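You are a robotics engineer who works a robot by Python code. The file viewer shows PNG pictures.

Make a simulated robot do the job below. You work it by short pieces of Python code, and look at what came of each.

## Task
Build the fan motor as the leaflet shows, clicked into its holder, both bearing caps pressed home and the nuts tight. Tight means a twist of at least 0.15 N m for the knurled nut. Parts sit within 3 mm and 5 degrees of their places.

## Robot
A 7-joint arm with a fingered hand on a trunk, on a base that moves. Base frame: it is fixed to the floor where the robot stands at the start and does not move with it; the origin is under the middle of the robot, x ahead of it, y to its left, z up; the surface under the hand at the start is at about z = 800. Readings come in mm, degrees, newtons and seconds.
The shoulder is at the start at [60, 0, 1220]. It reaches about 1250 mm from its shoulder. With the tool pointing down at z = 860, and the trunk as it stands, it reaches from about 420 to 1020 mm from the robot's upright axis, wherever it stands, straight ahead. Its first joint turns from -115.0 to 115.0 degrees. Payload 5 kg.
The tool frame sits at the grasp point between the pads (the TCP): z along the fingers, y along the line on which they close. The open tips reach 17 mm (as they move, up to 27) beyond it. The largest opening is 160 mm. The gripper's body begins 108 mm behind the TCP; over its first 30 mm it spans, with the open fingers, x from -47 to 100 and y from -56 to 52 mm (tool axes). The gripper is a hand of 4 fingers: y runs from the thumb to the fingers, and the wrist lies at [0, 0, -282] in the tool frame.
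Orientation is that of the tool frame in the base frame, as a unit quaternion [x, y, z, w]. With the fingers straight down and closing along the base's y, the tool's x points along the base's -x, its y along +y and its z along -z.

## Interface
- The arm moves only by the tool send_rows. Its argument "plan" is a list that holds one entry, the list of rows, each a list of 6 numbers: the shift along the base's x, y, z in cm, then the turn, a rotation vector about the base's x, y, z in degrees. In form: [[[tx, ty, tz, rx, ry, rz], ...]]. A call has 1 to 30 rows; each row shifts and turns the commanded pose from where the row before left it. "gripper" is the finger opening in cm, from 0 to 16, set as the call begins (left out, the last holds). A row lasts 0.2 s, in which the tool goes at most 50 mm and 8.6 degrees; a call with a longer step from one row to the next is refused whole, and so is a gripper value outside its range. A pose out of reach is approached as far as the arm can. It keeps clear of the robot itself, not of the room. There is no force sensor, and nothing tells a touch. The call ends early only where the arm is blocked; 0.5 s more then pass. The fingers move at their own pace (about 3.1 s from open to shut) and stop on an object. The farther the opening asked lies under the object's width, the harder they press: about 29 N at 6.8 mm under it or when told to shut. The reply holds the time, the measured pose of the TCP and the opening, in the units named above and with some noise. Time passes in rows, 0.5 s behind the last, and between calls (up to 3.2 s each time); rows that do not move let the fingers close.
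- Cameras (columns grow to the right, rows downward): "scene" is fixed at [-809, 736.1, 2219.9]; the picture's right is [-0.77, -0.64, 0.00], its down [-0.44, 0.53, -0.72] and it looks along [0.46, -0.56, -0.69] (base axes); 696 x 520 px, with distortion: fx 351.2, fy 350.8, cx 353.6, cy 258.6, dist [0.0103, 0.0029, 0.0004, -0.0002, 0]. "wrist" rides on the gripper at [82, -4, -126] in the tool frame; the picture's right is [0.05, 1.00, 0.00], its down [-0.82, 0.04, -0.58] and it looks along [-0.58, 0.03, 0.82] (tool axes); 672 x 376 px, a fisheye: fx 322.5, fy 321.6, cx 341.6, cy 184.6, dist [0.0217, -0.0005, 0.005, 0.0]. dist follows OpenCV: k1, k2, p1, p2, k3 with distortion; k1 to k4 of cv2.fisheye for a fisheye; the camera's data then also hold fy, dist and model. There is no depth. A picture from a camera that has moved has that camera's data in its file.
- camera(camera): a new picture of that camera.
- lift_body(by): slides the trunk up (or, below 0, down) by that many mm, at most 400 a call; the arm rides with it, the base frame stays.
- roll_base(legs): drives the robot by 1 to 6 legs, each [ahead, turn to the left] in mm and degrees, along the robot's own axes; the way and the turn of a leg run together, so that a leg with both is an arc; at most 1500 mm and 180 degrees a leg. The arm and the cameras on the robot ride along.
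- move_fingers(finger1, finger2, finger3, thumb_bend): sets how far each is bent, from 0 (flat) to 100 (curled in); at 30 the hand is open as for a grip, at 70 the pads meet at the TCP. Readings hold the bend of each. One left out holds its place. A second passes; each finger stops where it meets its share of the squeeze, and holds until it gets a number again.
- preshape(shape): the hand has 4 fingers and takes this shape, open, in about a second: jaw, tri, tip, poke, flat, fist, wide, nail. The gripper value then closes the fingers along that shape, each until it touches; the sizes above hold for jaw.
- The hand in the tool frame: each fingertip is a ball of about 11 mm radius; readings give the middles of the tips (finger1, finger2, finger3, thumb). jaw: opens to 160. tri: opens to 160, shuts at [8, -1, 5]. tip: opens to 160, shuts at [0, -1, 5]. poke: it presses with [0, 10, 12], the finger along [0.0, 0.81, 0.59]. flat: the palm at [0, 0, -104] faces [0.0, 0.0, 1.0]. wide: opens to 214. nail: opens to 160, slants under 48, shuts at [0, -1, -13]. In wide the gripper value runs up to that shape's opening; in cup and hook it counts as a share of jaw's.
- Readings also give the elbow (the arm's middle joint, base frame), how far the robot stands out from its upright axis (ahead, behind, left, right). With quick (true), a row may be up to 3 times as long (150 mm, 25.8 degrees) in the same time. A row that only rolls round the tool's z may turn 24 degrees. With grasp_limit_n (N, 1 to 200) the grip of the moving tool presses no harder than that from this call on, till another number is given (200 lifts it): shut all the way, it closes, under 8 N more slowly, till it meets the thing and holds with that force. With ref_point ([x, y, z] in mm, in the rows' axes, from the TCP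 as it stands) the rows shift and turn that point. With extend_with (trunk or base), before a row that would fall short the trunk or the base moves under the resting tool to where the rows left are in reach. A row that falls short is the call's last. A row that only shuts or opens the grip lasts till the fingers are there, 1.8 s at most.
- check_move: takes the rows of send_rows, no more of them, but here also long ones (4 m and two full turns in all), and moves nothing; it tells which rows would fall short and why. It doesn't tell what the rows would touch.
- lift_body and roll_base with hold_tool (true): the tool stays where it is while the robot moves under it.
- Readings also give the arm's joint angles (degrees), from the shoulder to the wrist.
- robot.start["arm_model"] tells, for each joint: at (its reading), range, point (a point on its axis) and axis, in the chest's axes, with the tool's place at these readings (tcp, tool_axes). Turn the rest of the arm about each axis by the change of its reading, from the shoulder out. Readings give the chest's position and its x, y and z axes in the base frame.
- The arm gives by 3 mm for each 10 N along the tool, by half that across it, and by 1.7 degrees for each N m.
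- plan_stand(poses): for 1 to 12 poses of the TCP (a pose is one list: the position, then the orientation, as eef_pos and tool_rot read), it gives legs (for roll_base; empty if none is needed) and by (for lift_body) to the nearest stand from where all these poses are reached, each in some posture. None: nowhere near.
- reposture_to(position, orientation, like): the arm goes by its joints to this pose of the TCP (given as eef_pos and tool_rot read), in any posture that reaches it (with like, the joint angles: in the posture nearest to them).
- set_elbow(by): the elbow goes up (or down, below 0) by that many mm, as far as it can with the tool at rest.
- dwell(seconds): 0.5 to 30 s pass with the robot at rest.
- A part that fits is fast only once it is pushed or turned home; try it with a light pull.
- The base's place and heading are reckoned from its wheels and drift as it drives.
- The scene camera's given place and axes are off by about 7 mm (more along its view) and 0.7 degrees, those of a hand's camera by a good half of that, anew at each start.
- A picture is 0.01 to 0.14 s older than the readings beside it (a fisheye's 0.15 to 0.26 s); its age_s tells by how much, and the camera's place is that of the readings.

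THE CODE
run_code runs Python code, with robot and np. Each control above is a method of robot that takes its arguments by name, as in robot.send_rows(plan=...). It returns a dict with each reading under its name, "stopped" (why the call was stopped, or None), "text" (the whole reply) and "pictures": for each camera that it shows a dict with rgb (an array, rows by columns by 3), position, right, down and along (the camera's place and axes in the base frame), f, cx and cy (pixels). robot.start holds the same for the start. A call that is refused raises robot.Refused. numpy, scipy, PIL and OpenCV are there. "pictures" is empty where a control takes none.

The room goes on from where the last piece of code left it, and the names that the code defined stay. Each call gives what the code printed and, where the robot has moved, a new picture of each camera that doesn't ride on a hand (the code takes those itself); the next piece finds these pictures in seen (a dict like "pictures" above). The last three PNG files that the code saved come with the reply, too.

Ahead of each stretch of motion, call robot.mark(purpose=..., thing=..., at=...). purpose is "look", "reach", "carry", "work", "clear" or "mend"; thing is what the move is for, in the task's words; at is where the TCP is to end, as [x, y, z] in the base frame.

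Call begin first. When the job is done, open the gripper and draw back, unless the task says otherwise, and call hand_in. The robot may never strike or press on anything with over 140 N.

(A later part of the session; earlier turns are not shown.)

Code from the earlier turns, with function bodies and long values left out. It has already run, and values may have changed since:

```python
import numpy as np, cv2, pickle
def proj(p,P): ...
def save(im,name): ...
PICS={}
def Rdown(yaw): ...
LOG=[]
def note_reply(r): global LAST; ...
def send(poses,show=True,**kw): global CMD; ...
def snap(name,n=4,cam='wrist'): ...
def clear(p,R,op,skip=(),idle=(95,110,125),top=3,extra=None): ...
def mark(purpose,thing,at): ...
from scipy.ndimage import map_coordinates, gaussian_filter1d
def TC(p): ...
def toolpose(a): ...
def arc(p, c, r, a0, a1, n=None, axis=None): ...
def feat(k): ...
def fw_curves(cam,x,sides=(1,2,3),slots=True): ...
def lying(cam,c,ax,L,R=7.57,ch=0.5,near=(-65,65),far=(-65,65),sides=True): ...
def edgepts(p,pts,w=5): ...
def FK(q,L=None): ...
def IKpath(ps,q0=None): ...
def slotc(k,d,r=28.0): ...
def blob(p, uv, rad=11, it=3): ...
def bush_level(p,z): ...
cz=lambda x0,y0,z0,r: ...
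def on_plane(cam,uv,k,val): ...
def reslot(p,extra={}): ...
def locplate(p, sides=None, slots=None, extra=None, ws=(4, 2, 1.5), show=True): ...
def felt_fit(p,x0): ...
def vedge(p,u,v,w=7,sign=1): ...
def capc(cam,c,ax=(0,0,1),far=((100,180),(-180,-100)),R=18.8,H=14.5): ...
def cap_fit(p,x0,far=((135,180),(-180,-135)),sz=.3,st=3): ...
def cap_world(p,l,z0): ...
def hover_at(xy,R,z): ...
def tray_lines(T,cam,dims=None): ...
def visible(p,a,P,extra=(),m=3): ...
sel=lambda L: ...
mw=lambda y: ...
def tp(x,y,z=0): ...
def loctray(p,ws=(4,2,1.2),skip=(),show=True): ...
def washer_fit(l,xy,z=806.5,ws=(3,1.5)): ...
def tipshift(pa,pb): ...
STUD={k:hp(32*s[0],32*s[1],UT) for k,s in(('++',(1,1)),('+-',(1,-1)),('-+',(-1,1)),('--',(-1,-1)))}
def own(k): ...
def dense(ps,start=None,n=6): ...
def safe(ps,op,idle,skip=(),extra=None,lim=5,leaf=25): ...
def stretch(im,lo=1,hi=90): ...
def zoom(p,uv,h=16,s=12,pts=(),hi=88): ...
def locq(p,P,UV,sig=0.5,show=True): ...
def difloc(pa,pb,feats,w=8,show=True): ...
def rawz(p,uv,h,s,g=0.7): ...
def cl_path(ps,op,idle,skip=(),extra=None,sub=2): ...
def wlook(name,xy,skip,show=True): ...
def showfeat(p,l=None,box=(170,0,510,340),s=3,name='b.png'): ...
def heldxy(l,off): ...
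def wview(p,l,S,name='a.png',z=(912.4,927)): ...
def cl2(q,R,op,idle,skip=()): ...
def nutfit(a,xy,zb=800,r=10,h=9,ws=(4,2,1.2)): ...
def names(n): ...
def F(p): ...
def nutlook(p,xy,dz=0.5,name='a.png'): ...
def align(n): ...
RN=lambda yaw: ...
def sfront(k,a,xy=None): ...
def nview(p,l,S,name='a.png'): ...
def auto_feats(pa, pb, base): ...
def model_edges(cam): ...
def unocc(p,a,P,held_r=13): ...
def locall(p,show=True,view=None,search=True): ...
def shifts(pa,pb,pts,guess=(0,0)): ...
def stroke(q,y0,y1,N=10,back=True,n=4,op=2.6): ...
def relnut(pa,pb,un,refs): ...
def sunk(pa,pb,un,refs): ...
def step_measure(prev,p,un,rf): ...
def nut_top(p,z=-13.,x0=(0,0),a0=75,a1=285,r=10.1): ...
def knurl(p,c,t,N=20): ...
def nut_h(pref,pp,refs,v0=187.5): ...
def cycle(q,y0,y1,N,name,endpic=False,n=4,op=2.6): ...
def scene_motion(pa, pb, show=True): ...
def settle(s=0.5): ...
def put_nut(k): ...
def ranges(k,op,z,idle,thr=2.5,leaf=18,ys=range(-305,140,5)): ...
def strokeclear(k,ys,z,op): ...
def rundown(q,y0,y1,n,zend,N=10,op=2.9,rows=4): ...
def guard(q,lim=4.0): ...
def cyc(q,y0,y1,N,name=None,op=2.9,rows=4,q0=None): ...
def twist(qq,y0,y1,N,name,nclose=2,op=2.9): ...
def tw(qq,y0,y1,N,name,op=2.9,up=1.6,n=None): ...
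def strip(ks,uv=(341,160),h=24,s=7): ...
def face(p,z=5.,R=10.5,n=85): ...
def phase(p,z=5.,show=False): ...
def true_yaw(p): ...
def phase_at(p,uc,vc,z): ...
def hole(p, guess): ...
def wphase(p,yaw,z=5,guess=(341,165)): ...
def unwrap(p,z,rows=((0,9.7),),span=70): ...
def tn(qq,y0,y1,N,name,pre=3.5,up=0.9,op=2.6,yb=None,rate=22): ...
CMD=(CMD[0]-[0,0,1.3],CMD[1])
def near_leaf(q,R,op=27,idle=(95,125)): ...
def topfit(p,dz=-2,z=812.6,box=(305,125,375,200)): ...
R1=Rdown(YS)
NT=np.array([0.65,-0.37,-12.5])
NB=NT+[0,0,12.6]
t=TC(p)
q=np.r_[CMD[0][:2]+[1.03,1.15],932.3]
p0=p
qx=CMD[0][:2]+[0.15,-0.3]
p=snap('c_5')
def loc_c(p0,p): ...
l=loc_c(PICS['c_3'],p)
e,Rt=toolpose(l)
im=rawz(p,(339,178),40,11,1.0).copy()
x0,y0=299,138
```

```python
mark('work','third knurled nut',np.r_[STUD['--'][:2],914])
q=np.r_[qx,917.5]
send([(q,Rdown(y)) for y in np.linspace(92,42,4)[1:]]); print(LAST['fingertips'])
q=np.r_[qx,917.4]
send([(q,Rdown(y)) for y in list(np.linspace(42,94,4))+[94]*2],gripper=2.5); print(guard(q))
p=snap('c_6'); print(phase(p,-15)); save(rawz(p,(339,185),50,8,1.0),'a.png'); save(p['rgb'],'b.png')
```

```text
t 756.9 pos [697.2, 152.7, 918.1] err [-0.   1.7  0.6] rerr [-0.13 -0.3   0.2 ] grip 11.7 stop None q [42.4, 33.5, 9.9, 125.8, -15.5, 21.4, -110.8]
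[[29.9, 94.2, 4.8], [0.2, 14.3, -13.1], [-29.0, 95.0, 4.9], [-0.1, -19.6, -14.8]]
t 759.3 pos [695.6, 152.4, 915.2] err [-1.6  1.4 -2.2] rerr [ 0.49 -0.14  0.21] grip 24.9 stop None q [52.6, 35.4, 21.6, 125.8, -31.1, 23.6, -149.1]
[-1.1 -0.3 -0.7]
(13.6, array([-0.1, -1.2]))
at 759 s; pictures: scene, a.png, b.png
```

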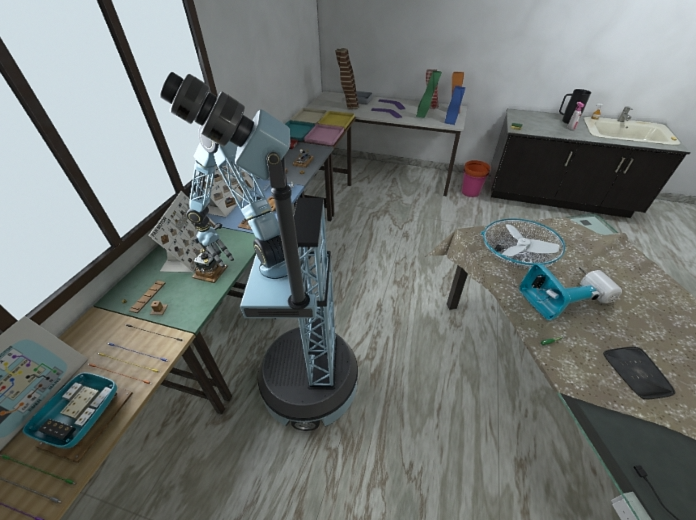

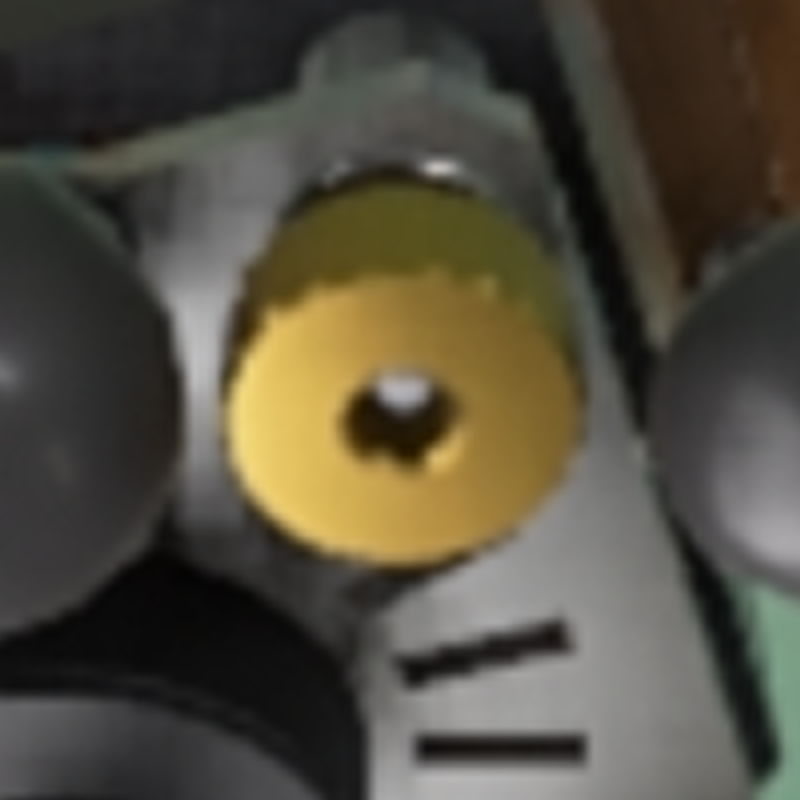

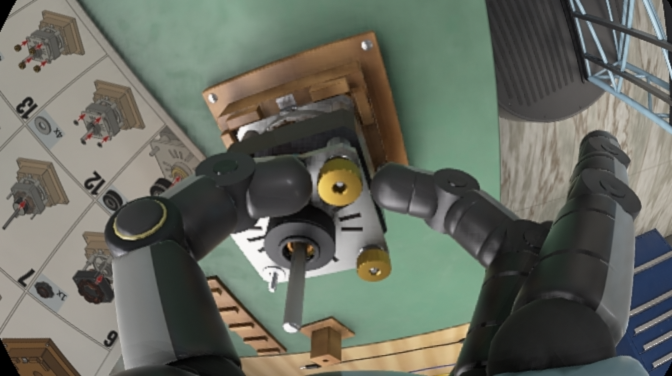

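```python
qx=qx+[0.5,0.0]; zc=917.4; NS=1
def nut_top(p,ref='c_3',z0=-15,show=True):
    l=loc_c(PICS[ref],p); e,Rt=toolpose(l)
    g=lambda y:[arc(l,[y[0],y[1],y[2]],9.65,85+180+0*y[0],275+180,40)]
    t=TC(p); ph,c=phase(p,z0); X=l['position']; d=e+Rt.apply([c[0],c[1],z0])-X
    return ph,c,e,X,d
def ztop(p,k,loc):
    l=loc(p); e,Rt=toolpose(l); ph,c=phase(p,-15); X=l['position']; d=e+Rt.apply([c[0],c[1],-15])-X
    s=((STUD[k][:2]-X[:2])@d[:2])/(d[:2]@d[:2]); T=X+s*d; return ph,c,T.round(2),e.round(2)
locC=lambda p:loc_c(PICS['c_3'],p)
print(ztop(PICS['c_6'],'--',locC))
for i in range(6):
    zc-=0.115; NS+=1
    p=cyc(np.r_[qx,zc],94,42,10,name='c_7' if i==5 else None,op=2.5,rows=3)
print(ztop(p,'--',locC)); save(np.hstack([rawz(PICS[k],(339,185),40,6,1.0) for k in ('c_6','c_7')]),'a.png')
```

```text
loc [-0.09 -0.41 -0.07 -0.06  0.24 -0.17] res [[0.2, -0.0], [0.6, -0.1], [-0.5, -0.3], [-0.2, 0.2], [0.1, 0.2]]
(13.6, array([-0.1, -1.2]), array([697.47, 151.43, 930.65]), array([696.23, 151.4 , 915.61]))
t 763.3 grip 14.5 [-0.3  1.7 -0.5] [-1.8 -0.6 -1.4]
t 767.4 grip 15.2 [-0.5 -1.5 -0.4] [-0.8 -1.4 -0.5]
t 771.4 grip 13.8 [-0.4 -1.  -0.3] [-1.6  0.3 -1.6]
t 775.4 grip 14.7 [-1.1  0.4 -1.7] [-1.1  0.5 -1.8]
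t 779.5 grip 15.3 [ 0.8 -0.5  0.1] [-1.3 -0.3 -0.7]
t 783.9 grip 14.3 [-0.8 -0.3 -0.8] [-1.2 -0.7 -0.9]
loc [ 0.37 -0.84  0.87  0.02 -0.03 -0.02] res [[0.0, -0.1], [0.2, 0.1], [-0.1, -0.5], [-0.5, 0.3], [0.2, 0.1]]
(6.5, array([-0.7, -0.5]), array([697.41, 151.43, 930.77]), array([696.93, 151.51, 914.71]))
at 784 s; pictures: scene, a.png
```

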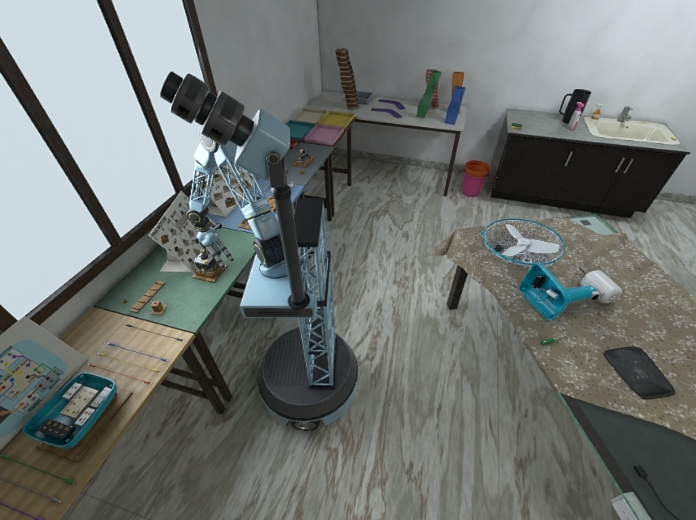

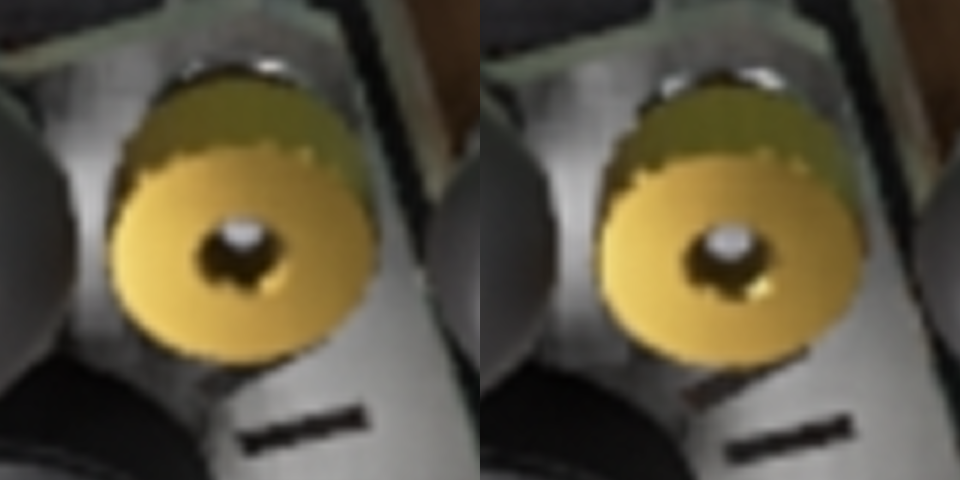

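```python
qx=qx+[0.0,-0.2]
for i in range(10):
    zc-=0.115; NS+=1
    p=cyc(np.r_[qx,zc],94,42,10,name='c_8' if i==9 else None,op=2.5,rows=3)
print(NS,zc,ztop(p,'--',locC)); save(np.hstack([rawz(PICS[k],(339,185),40,5,1.0) for k in ('c_6','c_7','c_8')]),'a.png')
```

```text
t 787.9 grip 15.2 [-0.1 -0.2 -0.8] [-0.6  0.2  0.1]
t 791.9 grip 13.9 [-0.6  0.4 -1.3] [-0.9  0.4 -0.9]
t 795.9 grip 14.2 [-0.3  0.3 -1.5] [-0.7 -0.1 -1.3]
t 799.9 grip 14.2 [-0.2  0.4 -1.3] [-0.7 -0.7 -0. ]
t 803.9 grip 15.1 [-1.3 -1.4  0.1] [-1.3 -1.5  0.1]
t 807.9 grip 14.4 [-1.  -1.3  0.1] [-1.3 -1.   0.3]
t 811.9 grip 14.8 [-0.9 -1.3  0.1] [-1.2 -0.9  0.2]
t 815.9 grip 15.3 [-0.1 -1.  -0.6] [-0.6 -1.1 -0.8]
t 819.8 grip 14.2 [ 0.2 -1.2 -0.5] [-0.4 -1.2 -0.6]
t 824.2 grip 14.6 [-0.3 -1.5 -0.7] [-0.1  0.1 -0.6]
(373.3, 240.2) lost
loc [ 0.01 -0.99  0.03  0.03 -0.09 -0.02] res [[-0.1, -0.1], [0.1, -0.0], [-0.4, 0.2], [0.3, -0.1]]
17 915.5599999999998 (5.1, array([-0.1, -0.4]), array([697.4 , 151.42, 928.99]), array([697.07, 151.31, 914.08]))
at 824 s; pictures: scene, a.png
```

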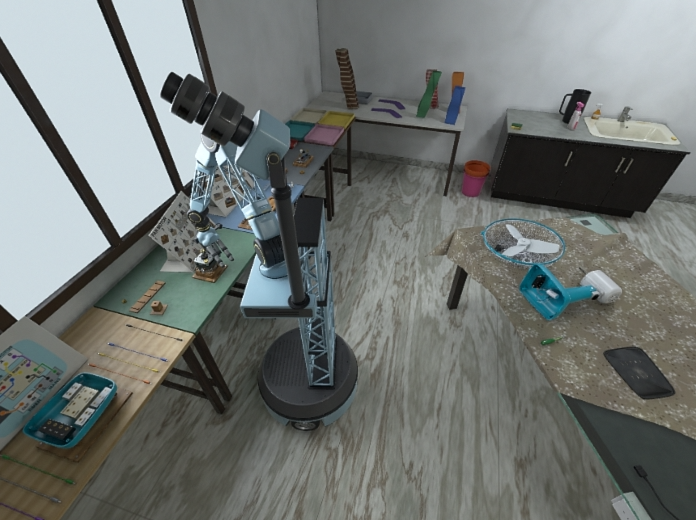

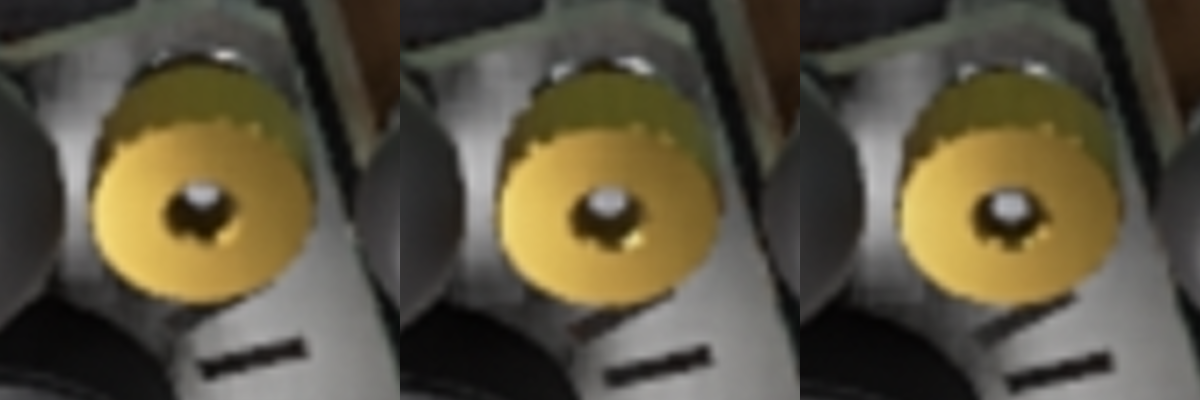

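```python
for i in range(6):
    zc-=0.115; NS+=1
    p=cyc(np.r_[qx,zc],94,43,10,name='c_9' if i==5 else None,op=2.5,rows=3)
print(NS,zc,ztop(p,'--',locC)); save(np.hstack([rawz(PICS[k],(339,185),40,5,1.0) for k in ('c_7','c_8','c_9')]),'a.png')
```

```text
t 828.2 grip 15.2 [ 0.1  0.1 -0.6] [-0.4  0.5 -0.2]
t 832.3 grip 14.1 [-0.1  0.5 -0.6] [-1.3  0.4  0.1]
t 836.3 grip 14.3 [-0.9  0.3 -0.2] [-1.1  0.3 -0.1]
t 840.3 grip 14.9 [-0.7 -0.7  0.9] [-1.2 -0.4  1.4]
t 844.3 grip 14.5 [-0.7 -0.5  0.8] [-0.  -0.2 -2.3]
t 848.7 grip 13.8 [-1.8 -0.4 -0.4] [-1.6 -1.6  0. ]
loc [-0.19  0.72 -0.91 -0.   -0.03  0.  ] res [[-0.0, -0.1], [0.3, 0.2], [-0.2, -0.7], [-0.5, 0.0], [0.2, 0.3]]
23 914.8699999999998 (15.0, array([ 0.6, -0.8]), array([697.46, 151.43, 927.64]), array([696.61, 152.02, 912.63]))
at 849 s; pictures: scene, a.png
```

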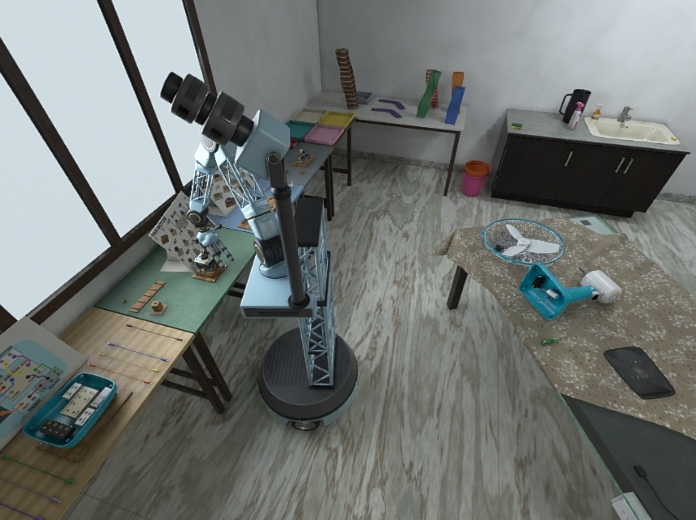

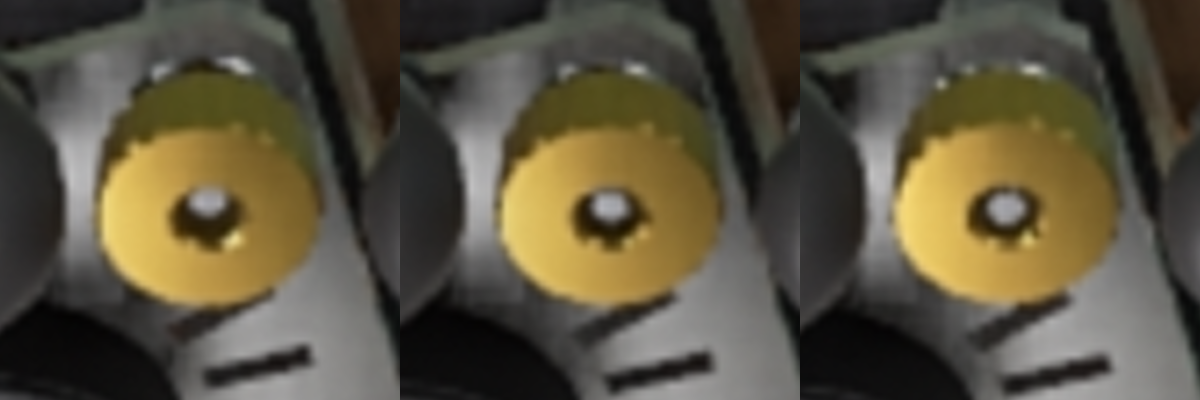

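```python
zc=914.75; prev=15.0
for i in range(4):
    NS+=1
    p=cyc(np.r_[qx,zc],94,49,10,name='c_1%d'%i,op=2.5,rows=2); ph,c=phase(p,-14.7); d=(ph-prev)%18; print('phase',ph,'d',round(d,1),c); prev=ph; zc=max(zc-0.1,914.4)
    if abs(d-9)>4.5: break
print(NS,zc,ztop(p,'--',locC)); save(np.hstack([rawz(PICS[k],(339,185),40,5,1.0) for k in ['c_9']+['c_1%d'%j for j in range(i+1)]]),'a.png')
```

```text
t 852.9 grip 14.7 [ 0.3 -0.  -0.8] [-1.4 -1.  -0.6]
phase 15.8 d 0.8 [ 0.7 -1. ]
loc [ 0.08 -0.38 -0.34  0.03 -0.05 -0.04] res [[-0.1, 0.1], [0.2, -0.1], [-0.1, -0.5], [-0.5, 0.4], [0.2, 0.1]]
24 914.65 (15.5, array([ 0.9, -1. ]), array([697.43, 151.43, 927.35]), array([696.41, 151.68, 913.18]))
at 853 s; pictures: scene, a.png
```

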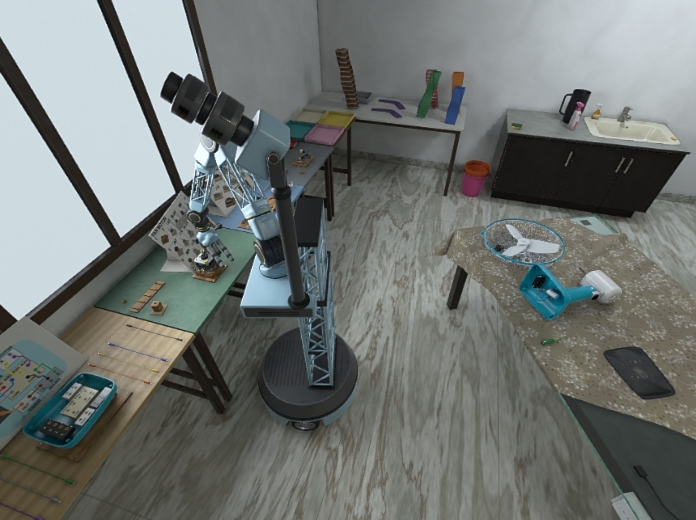

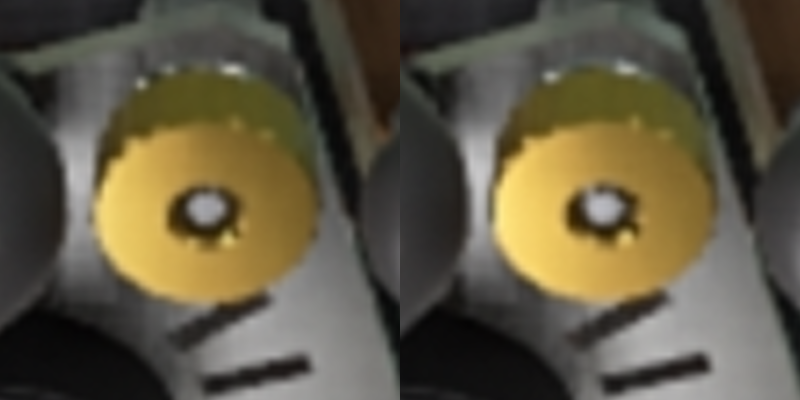

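```python
save(np.hstack([rawz(PICS[k],(340,185),26,8,1.0) for k in ['c_9','c_10','t9_6']]),'a.png')
print([ (k,phase(PICS[k],-14.7)) for k in ['c_9','c_10','t9_5','t9_6']])
```

```text
[('c_9', (14.6, array([ 0.7, -0.6]))), ('c_10', (15.8, array([ 0.7, -1. ]))), ('t9_5', (2.2, array([0.4, 0.1]))), ('t9_6', (1.9, array([ 0.2, -0. ])))]
at 853 s; pictures: a.png
```

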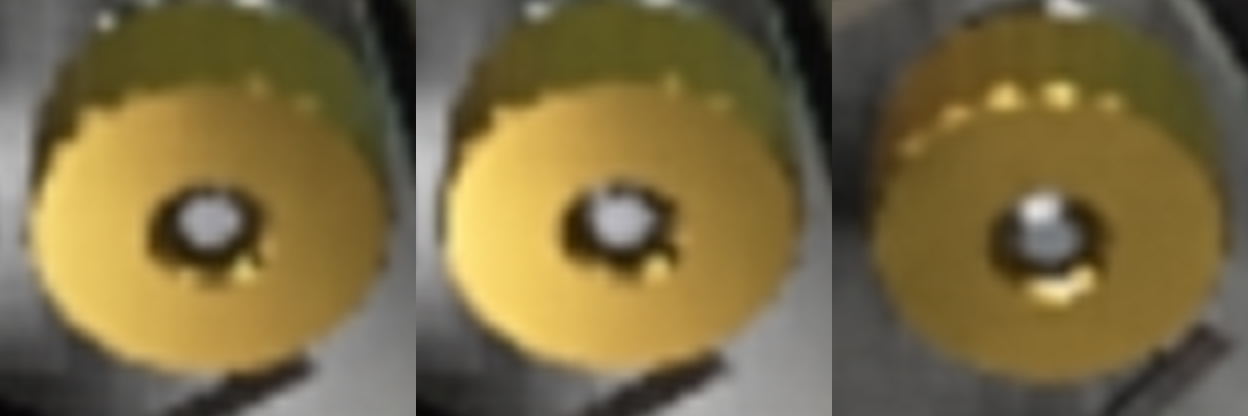

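```python
qx=qx+[0.3,-0.3]
NS+=1; p=cyc(np.r_[qx,zc],94,58,10,name='c_11',op=2.5,rows=2); ph,c=phase(p,-14.7); print('phase',ph,'d',round((ph-prev)%18,1),c); prev=ph
save(np.hstack([rawz(PICS[k],(340,185),26,8,1.0) for k in ['c_9','c_10','c_11']]),'a.png')
```

```text
t 856.9 grip 15.5 [-0.4  0.7 -0.1] [-1.3 -0.6  0.2]
phase 9.6 d 11.8 [ 0.5 -0.4]
at 857 s; pictures: scene, a.png
```

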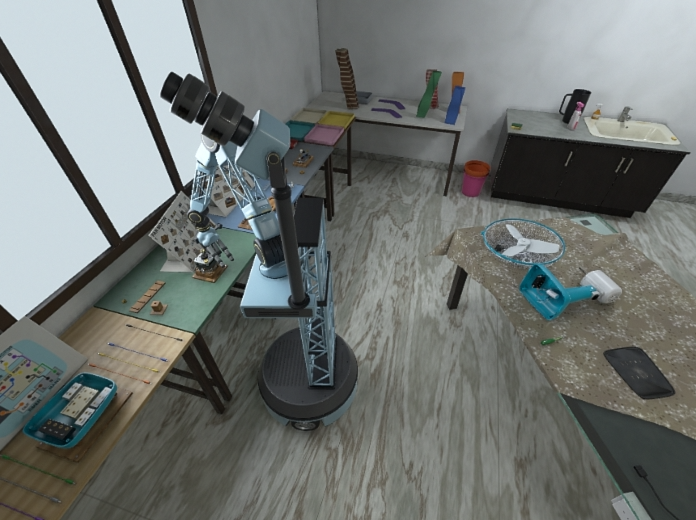

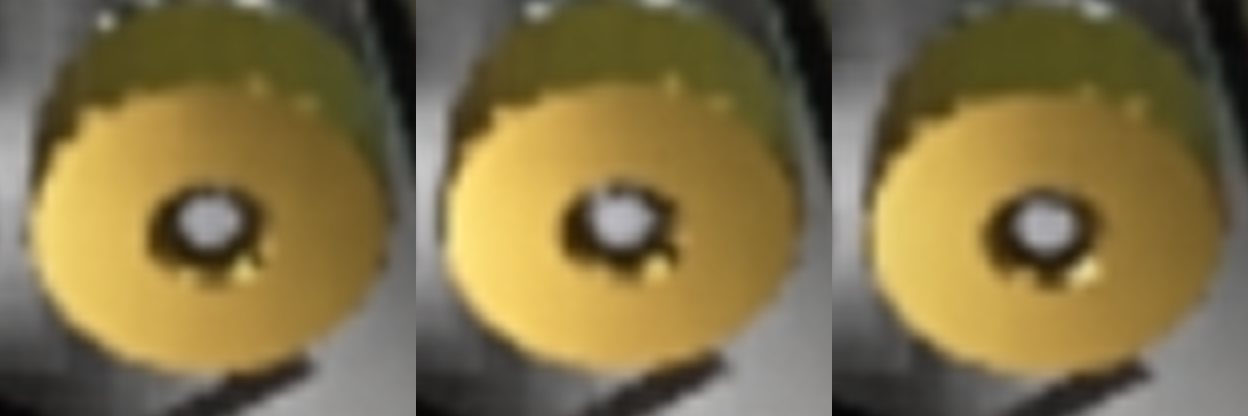

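```python
names=['c_11']
for i in range(5):
    NS+=1; zc=max(zc-0.08,914.4); nm='c_2%d'%i; names.append(nm)
    p=cyc(np.r_[qx,zc],94,42,10,name=nm,op=2.5,rows=3); ph,c=phase(p,-14.7); d=(ph-prev)%18; print('phase',ph,'d',round(d,1),c); prev=ph
    if not 3.5<d<11.5: break
print(NS,zc,ztop(p,'--',locC)); save(np.hstack([rawz(PICS[k],(340,185),26,5,1.0) for k in names]),'a.png')
```

```text
t 861.2 grip 15.4 [-0.5 -0.2 -1.2] [-0.6 -0.4 -1.4]
phase 1.2 d 9.6 [ 0.3 -0.3]
t 865.5 grip 15.4 [-0.5 -0.5 -1.5] [-0.7 -0.6 -1.1]
phase 3.4 d 2.2 [-0.4 -0.5]
loc [-0.11 -0.18  0.86  0.01 -0.02  0.02] res [[0.1, -0.2], [0.3, 0.2], [-0.2, -0.5], [-0.3, 0.3], [0.2, 0.1]]
27 914.4899999999999 (1.8, array([ 0.2, -0.4]), array([697.29, 151.41, 927.16]), array([696.94, 151.16, 912.7 ]))
at 866 s; pictures: scene, a.png
```

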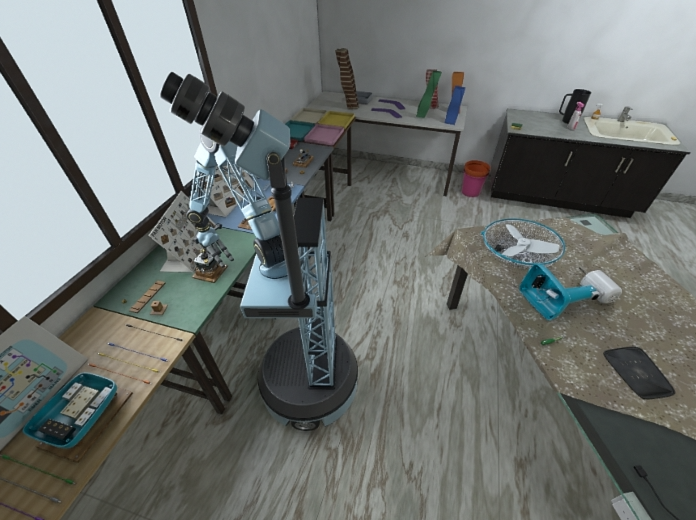

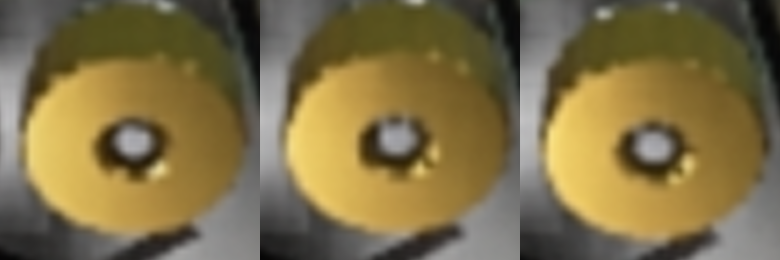

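```python
qn=np.r_[qx+[0.1,0.0],914.4]
send([(qn,Rdown(84))]*3,show=False); p=snap('c_30'); ph,c=phase(p,-14.5); print(ph,'world',round((ph-84)%18,1),c, 'before',round((2.5-94)%18,1))
p=tn(qn,84,84-23.9,17,'c_31',pre=1.5,rate=24,op=2.5)
save(np.vstack([unwrap(PICS[k],-14.2) for k in ['c_20','c_21','c_30','c_31']]),'a.png')
save(np.hstack([rawz(PICS[k],(340,185),26,8,1.0) for k in ['c_21','c_30','c_31']]),'b.png')
```

```text
10.1 world 16.1 [5.5 0.4] before 16.5
t 868.3 twist: apart 35.4 z -13.7 -16.0 err [-0.9 -0.1 -0.8] [-0.4 -0.2 -1.6] phase 17.1 world 5.1 [5.9 0.3]
c_20 1.1 [-0.2 -0.3] [ 0.2 -0.1]
c_21 3.9 [-0.8 -0.5] [-0.4 -0.2]
c_30 17.6 [6.2 4.4] [9.3 6.2]
c_31 5.5 [-0.  -0.5] [ 0.2 -0.1]
at 870 s; pictures: scene, a.png, b.png
```

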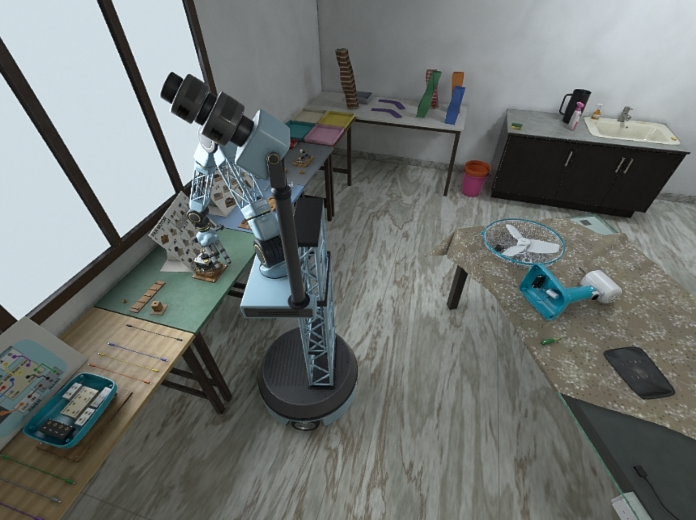

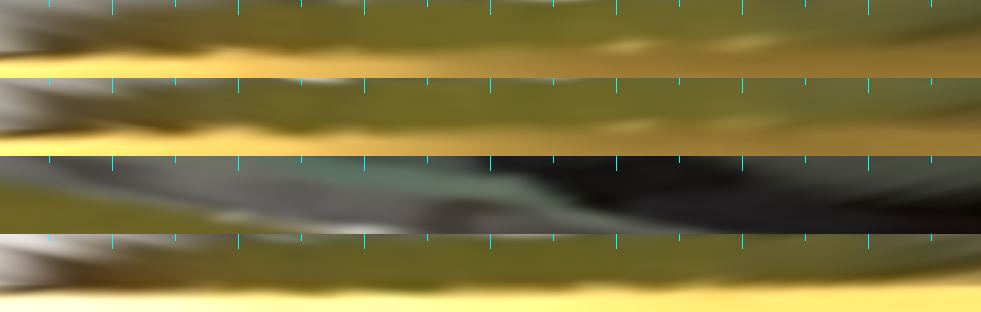

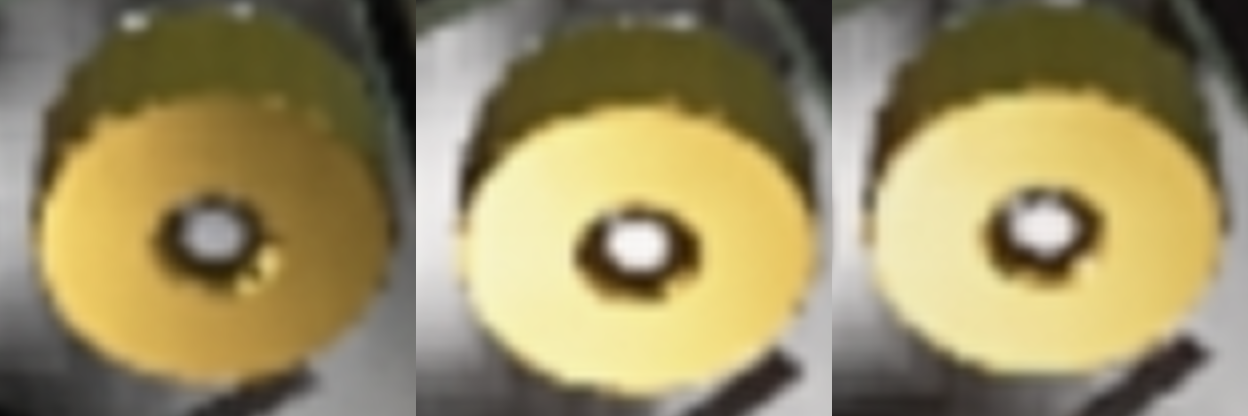

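```python
def centre2(p,z=-14.4):
    t=TC(p); I=p['rgb'].astype(np.float32); g=np.sqrt(I*255)@np.array([.6,.4,0]); g=gaussian_filter1d(gaussian_filter1d(g,.6,0),.6,1)
    an=np.radians(np.arange(0,360,10)); cs=np.stack([np.cos(an),np.sin(an)],1)
    def val(c,r): return map_coordinates(g,(proj(t,np.c_[c+r*cs,np.full(len(an),z)])-.5).T[::-1],order=1)
    sc=lambda c:(val(np.array(c),4.4)-val(np.array(c),2.6)).mean()
    c=np.array(max((sc((x,y)),x,y) for x in np.arange(-4,4.1,.5) for y in np.arange(-4,4.1,.5))[1:])
    from scipy.optimize import minimize
    return minimize(lambda c:-sc(c),c,method='Nelder-Mead').x
def phase2(p,z=-14.4,span=62,ret=False):
    t=TC(p); c=centre2(p,z); I=p['rgb'].astype(float)[...,:2].sum(2)
    an=np.radians(np.linspace(-span,span,span*4+1)); rs=np.arange(8.2,11.0,.1)
    M=np.array([map_coordinates(I,(proj(t,np.stack([c[0]+r*np.cos(an),c[1]+r*np.sin(an),0*an+z],1))-.5).T[::-1],order=3) for r in rs])
    s=M.mean(0); sm=gaussian_filter1d(s,18,mode='nearest'); s=(s-sm); s=(s-gaussian_filter1d(s,18,mode='nearest'))*np.hanning(len(s))
    a=(s*np.exp(-20j*an)).sum(); ph=float(-np.degrees(np.angle(a))/20%18)
    snr=abs(a)/np.mean([abs((s*np.exp(-1j*k*an)).sum()) for k in (10,12,28,30,32)])
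    return (round(ph,1),c.round(1),round(float(snr),1))+((M,) if ret else ())
def yawof(p): return float(np.degrees(np.arctan2(*(-p['cmd'][1].as_matrix()[:2,0])[::-1])))
ims=[]
for k in ['c_9','c_10','c_11','c_20','c_21','c_30','c_31']:
    ph,c,snr,M=phase2(PICS[k],ret=True); print(k,ph,c,snr,'world',round((ph-yawof(PICS[k]))%18,1))
    M=M-gaussian_filter1d(M,16,1,mode='nearest'); ims.append(cv2.resize(np.clip(128+M*3,0,255).astype(np.uint8)[::-1],None,fx=4,fy=3))
save(np.dstack([np.vstack(ims)]*3),'a.png')
```

```text
c_9 11.3 [ 0.4 -0.3] 5.4 world 7.3
c_10 12.5 [ 0.5 -0.6] 5.4 world 8.5
c_11 9.6 [ 0.1 -0.1] 5.4 world 5.6
c_20 15.6 [0.4 0.1] 5.6 world 11.6
c_21 15.4 [-0.4 -0.1] 3.5 world 11.4
c_30 4.7 [-1.2  0.6] 3.0 world 10.7
c_31 14.2 [ 0.  -0.2] 3.2 world 2.2
at 870 s; pictures: a.png
```

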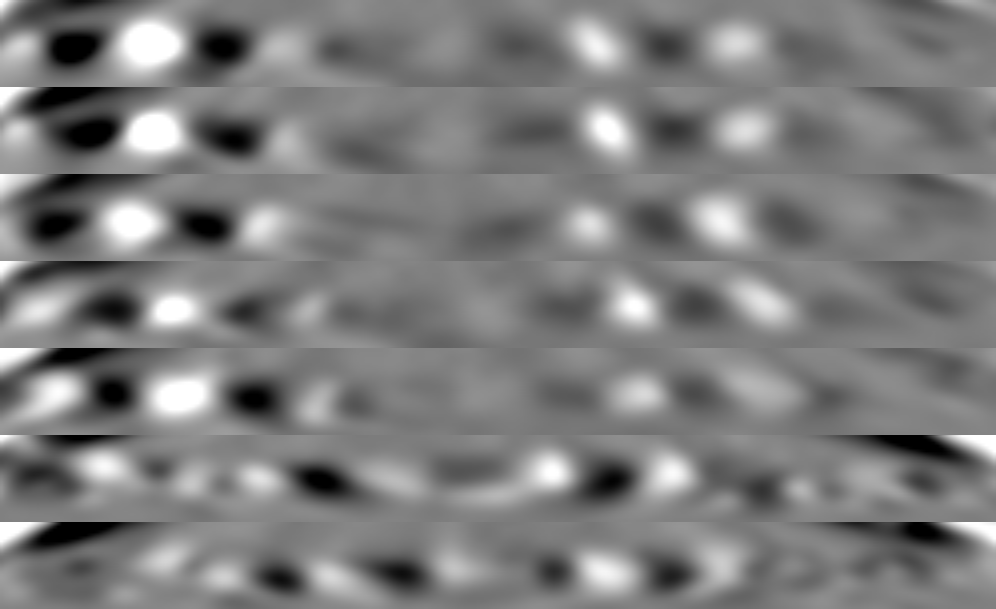

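```python
phase1=phase
def phase(p,z=None): return phase2(p)[:2]
def firm(qn,y0,N,names,prevw,stop=1.5,pre=1.5):
    out=[]
    for nm in names:
        p=tn(qn,y0,y0-23.9,N,nm,pre=pre,rate=24,op=2.5); w=(phase2(p)[0]-y0)%18; d=(w-prevw+3)%18-3; out.append(round(d,1)); prevw=w
        if d<stop: break
    print('turned',out); return prevw
def phaseplot(ks,name='a.png'):
    ims=[]
    for k in ks:
        if k not in PICS: continue
        ph,c,snr,M=phase2(PICS[k],ret=True); print(k,ph,c,snr,'world',round((ph-yawof(PICS[k]))%18,1))
        M=M-gaussian_filter1d(M,16,1,mode='nearest'); ims.append(cv2.resize(np.clip(128+M*3,0,255).astype(np.uint8)[::-1],None,fx=4,fy=3))
    save(np.dstack([np.vstack(ims)]*3),name)
pw=firm(qn,84,17,['c_32','c_33','c_34'],2.2)
phaseplot(['c_30','c_31','c_32','c_33','c_34'])
```

```text
t 872.3 twist: apart 31.5 z -13.4 -16.5 err [-1.9 -0.3 -1. ] [ 0.2 -0.8 -1.1] phase 11.9 world 17.9 [-0.3  0.5]
turned [-2.3]
c_30 4.7 [-1.2  0.6] 3.0 world 10.7
c_31 14.2 [ 0.  -0.2] 3.2 world 2.2
c_32 11.9 [-0.3  0.5] 2.3 world 17.9
at 875 s; pictures: scene, a.png
```

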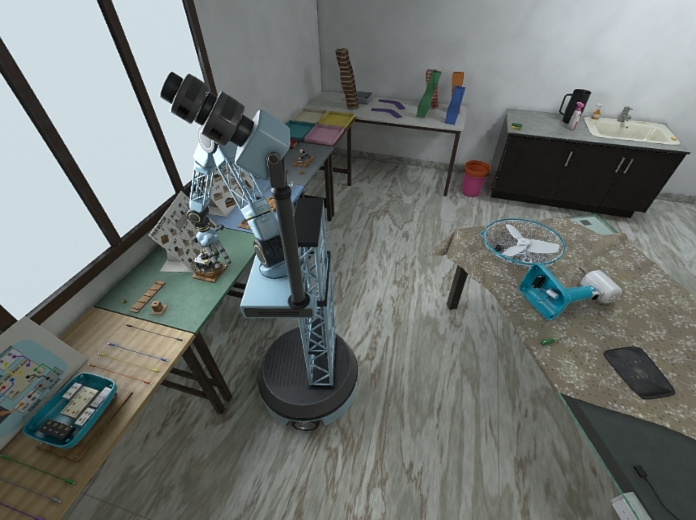

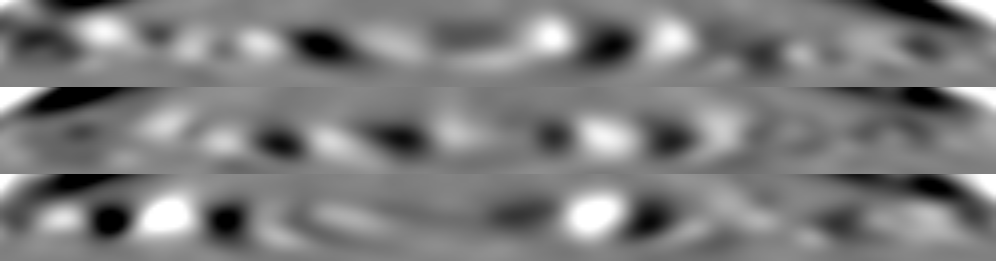

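```python
for k in [k for k in PICS if k[:2] in('t6','t7','t8','t9')]:
    try:
        p_=PICS[k]; r=phase2(p_); r1=phase1(p_,-14); print(k,'yaw',round(yawof(p_)),'grip',p_['reply']['grip_width'],r,'world',round((r[0]-yawof(p_))%18,1),'old',round((r1[0]-yawof(p_))%18,1),r1[1])
    except Exception as e: print(k,e)
save(np.hstack([rawz(PICS[k],(340,185),26,8,1.6) for k in ['c_30','c_31','c_32']]),'b.png')
```

```text
t6_0 yaw 177 grip 28.7 (15.0, array([ 4.5, -0.7]), 1.3) world 18.0 old 0.4 [-1.4  3.8]
t6_8 yaw 177 grip 15.0 (15.8, array([5. , 1.6]), 1.3) world 0.8 old 9.9 [11.6  3. ]
t6_16 yaw 177 grip 14.8 (17.3, array([ 4.4, -1.1]), 1.6) world 2.3 old 3.4 [-1.8  3.4]
t6_25 yaw 177 grip 14.1 (12.6, array([ 4.5, -0.5]), 1.4) world 15.6 old 10.4 [12.  3.]
t6_tw yaw 150 grip 4.2 (5.1, array([4.8, 2.9]), 1.5) world 17.1 old 9.7 [6.4 0.2]
t6_op yaw 150 grip 30.6 (4.2, array([2.1, 3.3]), 2.4) world 16.2 old 7.1 [2.9 4.8]
t7_0 yaw 178 grip 27.7 (9.1, array([3.1, 0.8]), 5.7) world 11.1 old 12.4 [3.  0.7]
t7_1 yaw 178 grip 27.7 (11.0, array([ 0.1, -0.4]), 8.8) world 13.0 old 13.1 [-0.4 -0.3]
t7_2e yaw 144 grip 10.4 (10.2, array([-0.1, -3.7]), 1.6) world 10.2 old 12.2 [ 2.  -1.2]
t7_2 yaw 178 grip 25.9 (10.5, array([ 0.2, -0. ]), 9.1) world 12.5 old 12.9 [-0.3  0. ]
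t7_3e yaw 138 grip 10.8 (6.1, array([-3.1, -2.9]), 2.3) world 12.1 old 8.2 [-0.3  0.3]
t7_3 yaw 178 grip 26.5 (13.2, array([ 1.4, -0.7]), 12.6) world 15.2 old 15.4 [ 1.  -0.7]
t8_0 yaw 178 grip 26.4 (13.7, array([ 3.9, -3.6]), 3.6) world 15.7 old 12.4 [ 5.5 -0.2]
t8_1 yaw 178 grip 26.4 (8.0, array([0.5, 1. ]), 11.7) world 10.0 old 12.5 [-0.1  0.7]
t8_2e yaw 138 grip 10.4 (2.2, array([-2. ,  2.9]), 1.7) world 8.2 old 12.4 [-5.   0.2]
t8_2 yaw 178 grip 26.1 (7.9, array([1.1, 0.5]), 9.6) world 9.9 old 12.9 [0.4 0.2]
t8_3e yaw 148 grip 11.8 (15.3, array([ 0.5, -3.1]), 0.6) world 11.3 old 2.5 [2.3 0.3]
t8_3 yaw 178 grip 26.7 (4.6, array([2.6, 1.1]), 19.8) world 6.6 old 9.4 [1.8 0.7]
t8_5 yaw -174 grip 5.7 (14.6, array([-0. , -3.6]), 1.6) world 8.6 old 4.6 [-1.3  2.6]
t8_6 yaw 178 grip 27.6 (16.5, array([ 4.7, -0.8]), 10.2) world 0.5 old 2.2 [ 4.3 -1. ]
t9_0 yaw 170 grip 27.6 (8.8, array([ 0.4, -0.2]), 9.6) world 0.8 old 1.5 [-0.1 -0.2]
t9_1 yaw 170 grip 25.4 (8.3, array([1.6, 0.9]), 14.1) world 0.3 old 1.4 [1.1 0.8]
t9_2 yaw 170 grip 26.0 (2.2, array([ 0.9, -0.3]), 18.1) world 12.2 old 13.7 [ 0.6 -0.5]
t9_3 yaw 170 grip 25.3 (10.6, array([ 0.8, -0.3]), 12.3) world 2.6 old 3.6 [ 0.3 -0.4]
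t9_4 yaw 170 grip 27.0 (11.4, array([1.5, 0.5]), 5.6) world 3.4 old 4.7 [0.8 0.4]
t9_5 yaw 170 grip 25.8 (2.1, array([0.3, 0.2]), 10.9) world 12.1 old 12.3 [-0.2  0.2]
t9_6 yaw 170 grip 25.9 (2.0, array([ 0.1, -0. ]), 12.8) world 12.0 old 11.9 [-0.4 -0. ]
at 875 s; pictures: b.png
```

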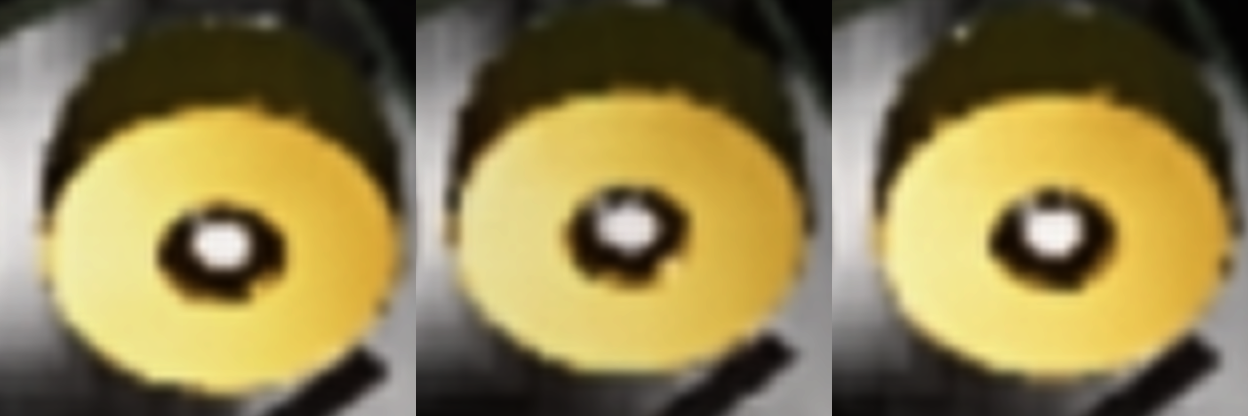

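```python
p=tn(qn,84,55,17,'c_33',pre=1.5,rate=24,op=2.5,yb=94)
phaseplot(['c_21','c_31','c_32','c_33'])
save(np.hstack([rawz(PICS[k],(340,185),26,8,1.0) for k in ['c_21','c_33','t9_6']]),'b.png')
```

```text
t 876.9 twist: apart 30.8 z -14.4 -17.5 err [-1.   1.4 -0.3] [-0.3  0.5 -0.7] phase 12.3 world 8.3 [0.6 0. ]
c_21 15.4 [-0.4 -0.1] 3.5 world 11.4
c_31 14.2 [ 0.  -0.2] 3.2 world 2.2
c_32 11.9 [-0.3  0.5] 2.3 world 17.9
c_33 12.3 [0.6 0. ] 7.1 world 8.3
at 879 s; pictures: scene, a.png, b.png
```

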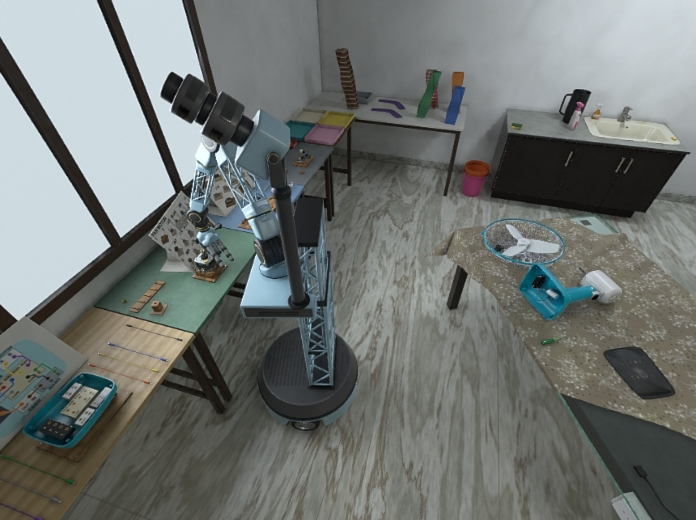

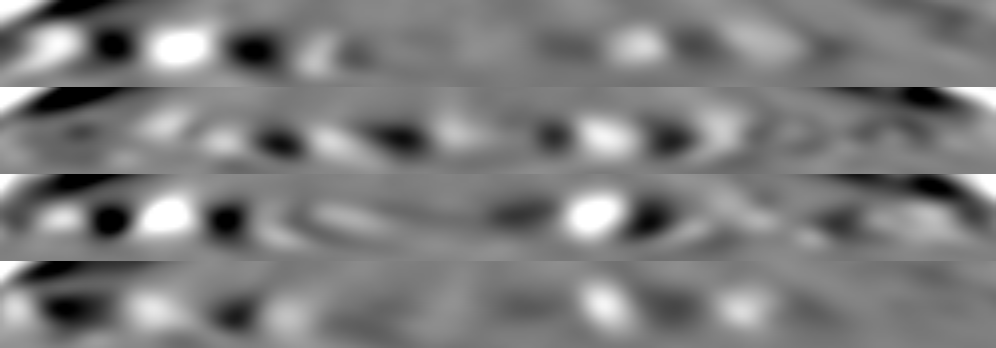

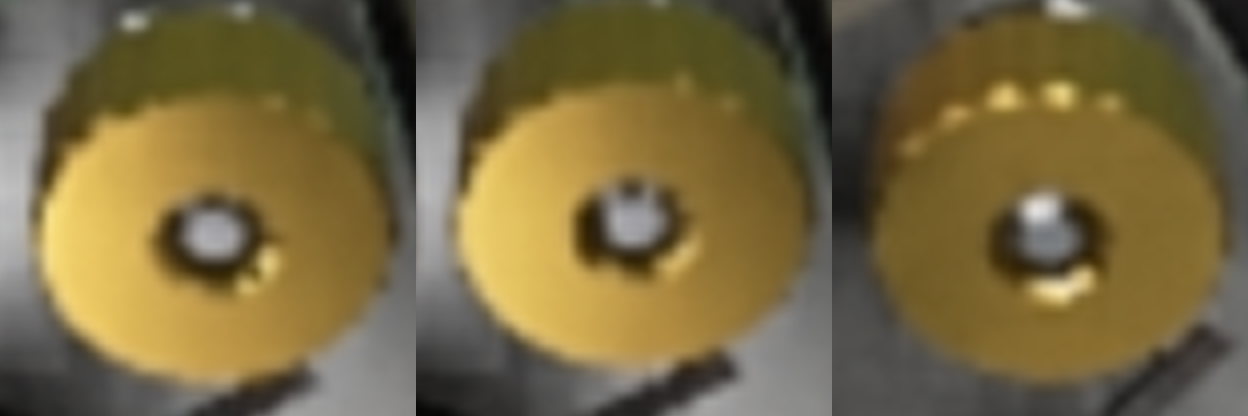

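```python
print([clear(np.r_[STUD['--'][:2],z],Rdown(94),op,skip=('stud0','nut--','fplate','coil'),idle=(95,125),top=1)[0] for z,op in ((913,25),(911.5,12))])
pw=firm(qn,94,17,['c_34','c_35','c_36'],8.3)
phaseplot(['c_33','c_34','c_35','c_36'])
save(np.hstack([rawz(PICS[k],(340,185),22,7,1.0) for k in ['c_33','c_34','c_35','c_36'] if k in PICS]),'b.png')
```

```text
[(2.4, 'nut+-'), (5.5, 'nut+-')]
t 880.9 twist: apart 29.8 z -14.1 -16.5 err [-0.1 -0.6  1.4] [ 0.2 -0.7  0. ] phase 16.6 world 12.6 [0.8 0.2]
t 884.9 twist: apart 29.8 z -14.3 -17.0 err [ 0.1 -0.5  1. ] [-0.3 -0.  -0.8] phase 15.3 world 11.3 [ 0.9 -0.6]
turned [4.3, -1.3]
c_33 12.3 [0.6 0. ] 7.1 world 8.3
c_34 16.6 [0.8 0.2] 3.4 world 12.6
c_35 15.3 [ 0.9 -0.6] 6.1 world 11.3
at 887 s; pictures: scene, a.png, b.png
```

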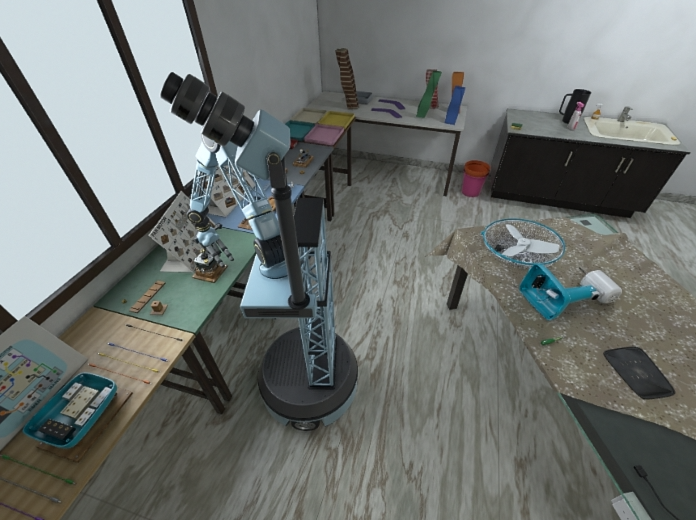

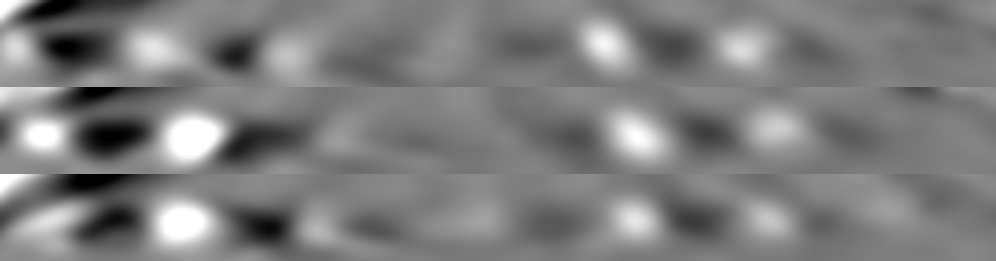

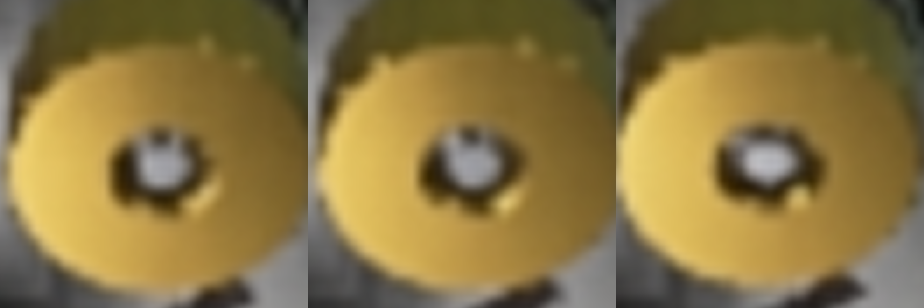

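```python
print(type(LOG),len(LOG)); print(LOG[-1] if not isinstance(LOG[-1],dict) else {k:v for k,v in LOG[-1].items() if k not in('pictures','text')})
print(LAST['text'][:1500])
```

```text
<class 'list'> 439
{'stopped': None, 't': 886.9, 'eef_pos': [697.3, 152.2, 913.0], 'tool_rot': [0.733, -0.681, -0.001, -0.002], 'grip_width': 24.6, 'shape': 'nail', 'bend': [2.0, 70.0, 2.0, 54.0], 'fingertips': [[29.2, 124.0, -15.5], [0.2, 21.8, -12.2], [-29.6, 124.5, -13.9], [-0.3, -25.1, -13.6]], 'joint angles': [54.5, 36.2, 23.9, 125.6, -34.6, 24.6, -145.9], 'elbow': [507.7, 28.6, 1598.0], "joints allow a turn about the tool's z of": [360.0, -60.0], 'trunk travel left (down, up)': [-575.0, 415.0], 'robot x, y, heading': [139.5, 45.2, 40.6], 'stands out': [570.0, 310.0, 350.0, 384.0], 'chest position': [139.6, 50.0, 1219.8], 'chest axes': [[0.7549, 0.6558, 0.0], [-0.6558, 0.7549, 0.0002], [0.0001, -0.0001, 1.0]]}
t: 886.9
eef_pos: [697.3, 152.2, 913.0]
tool_rot: [0.733, -0.681, -0.001, -0.002]
grip_width: 24.6
shape: nail
bend: [2.0, 70.0, 2.0, 54.0]
fingertips: [[29.2, 124.0, -15.5], [0.2, 21.8, -12.2], [-29.6, 124.5, -13.9], [-0.3, -25.1, -13.6]]
joint angles: [54.5, 36.2, 23.9, 125.6, -34.6, 24.6, -145.9]
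elbow: [507.7, 28.6, 1598.0]
joints allow a turn about the tool's z of: [360.0, -60.0]
trunk travel left (down, up): [-575.0, 415.0]
robot x, y, heading: [139.5, 45.2, 40.6]
stands out: [570.0, 310.0, 350.0, 384.0]
chest position: [139.6, 50.0, 1219.8]
chest axes: [[0.7549, 0.6558, 0.0], [-0.6558, 0.7549, 0.0002], [0.0001, -0.0001, 1.0]]
at 887 s; pictures: none, as the robot has not moved
```

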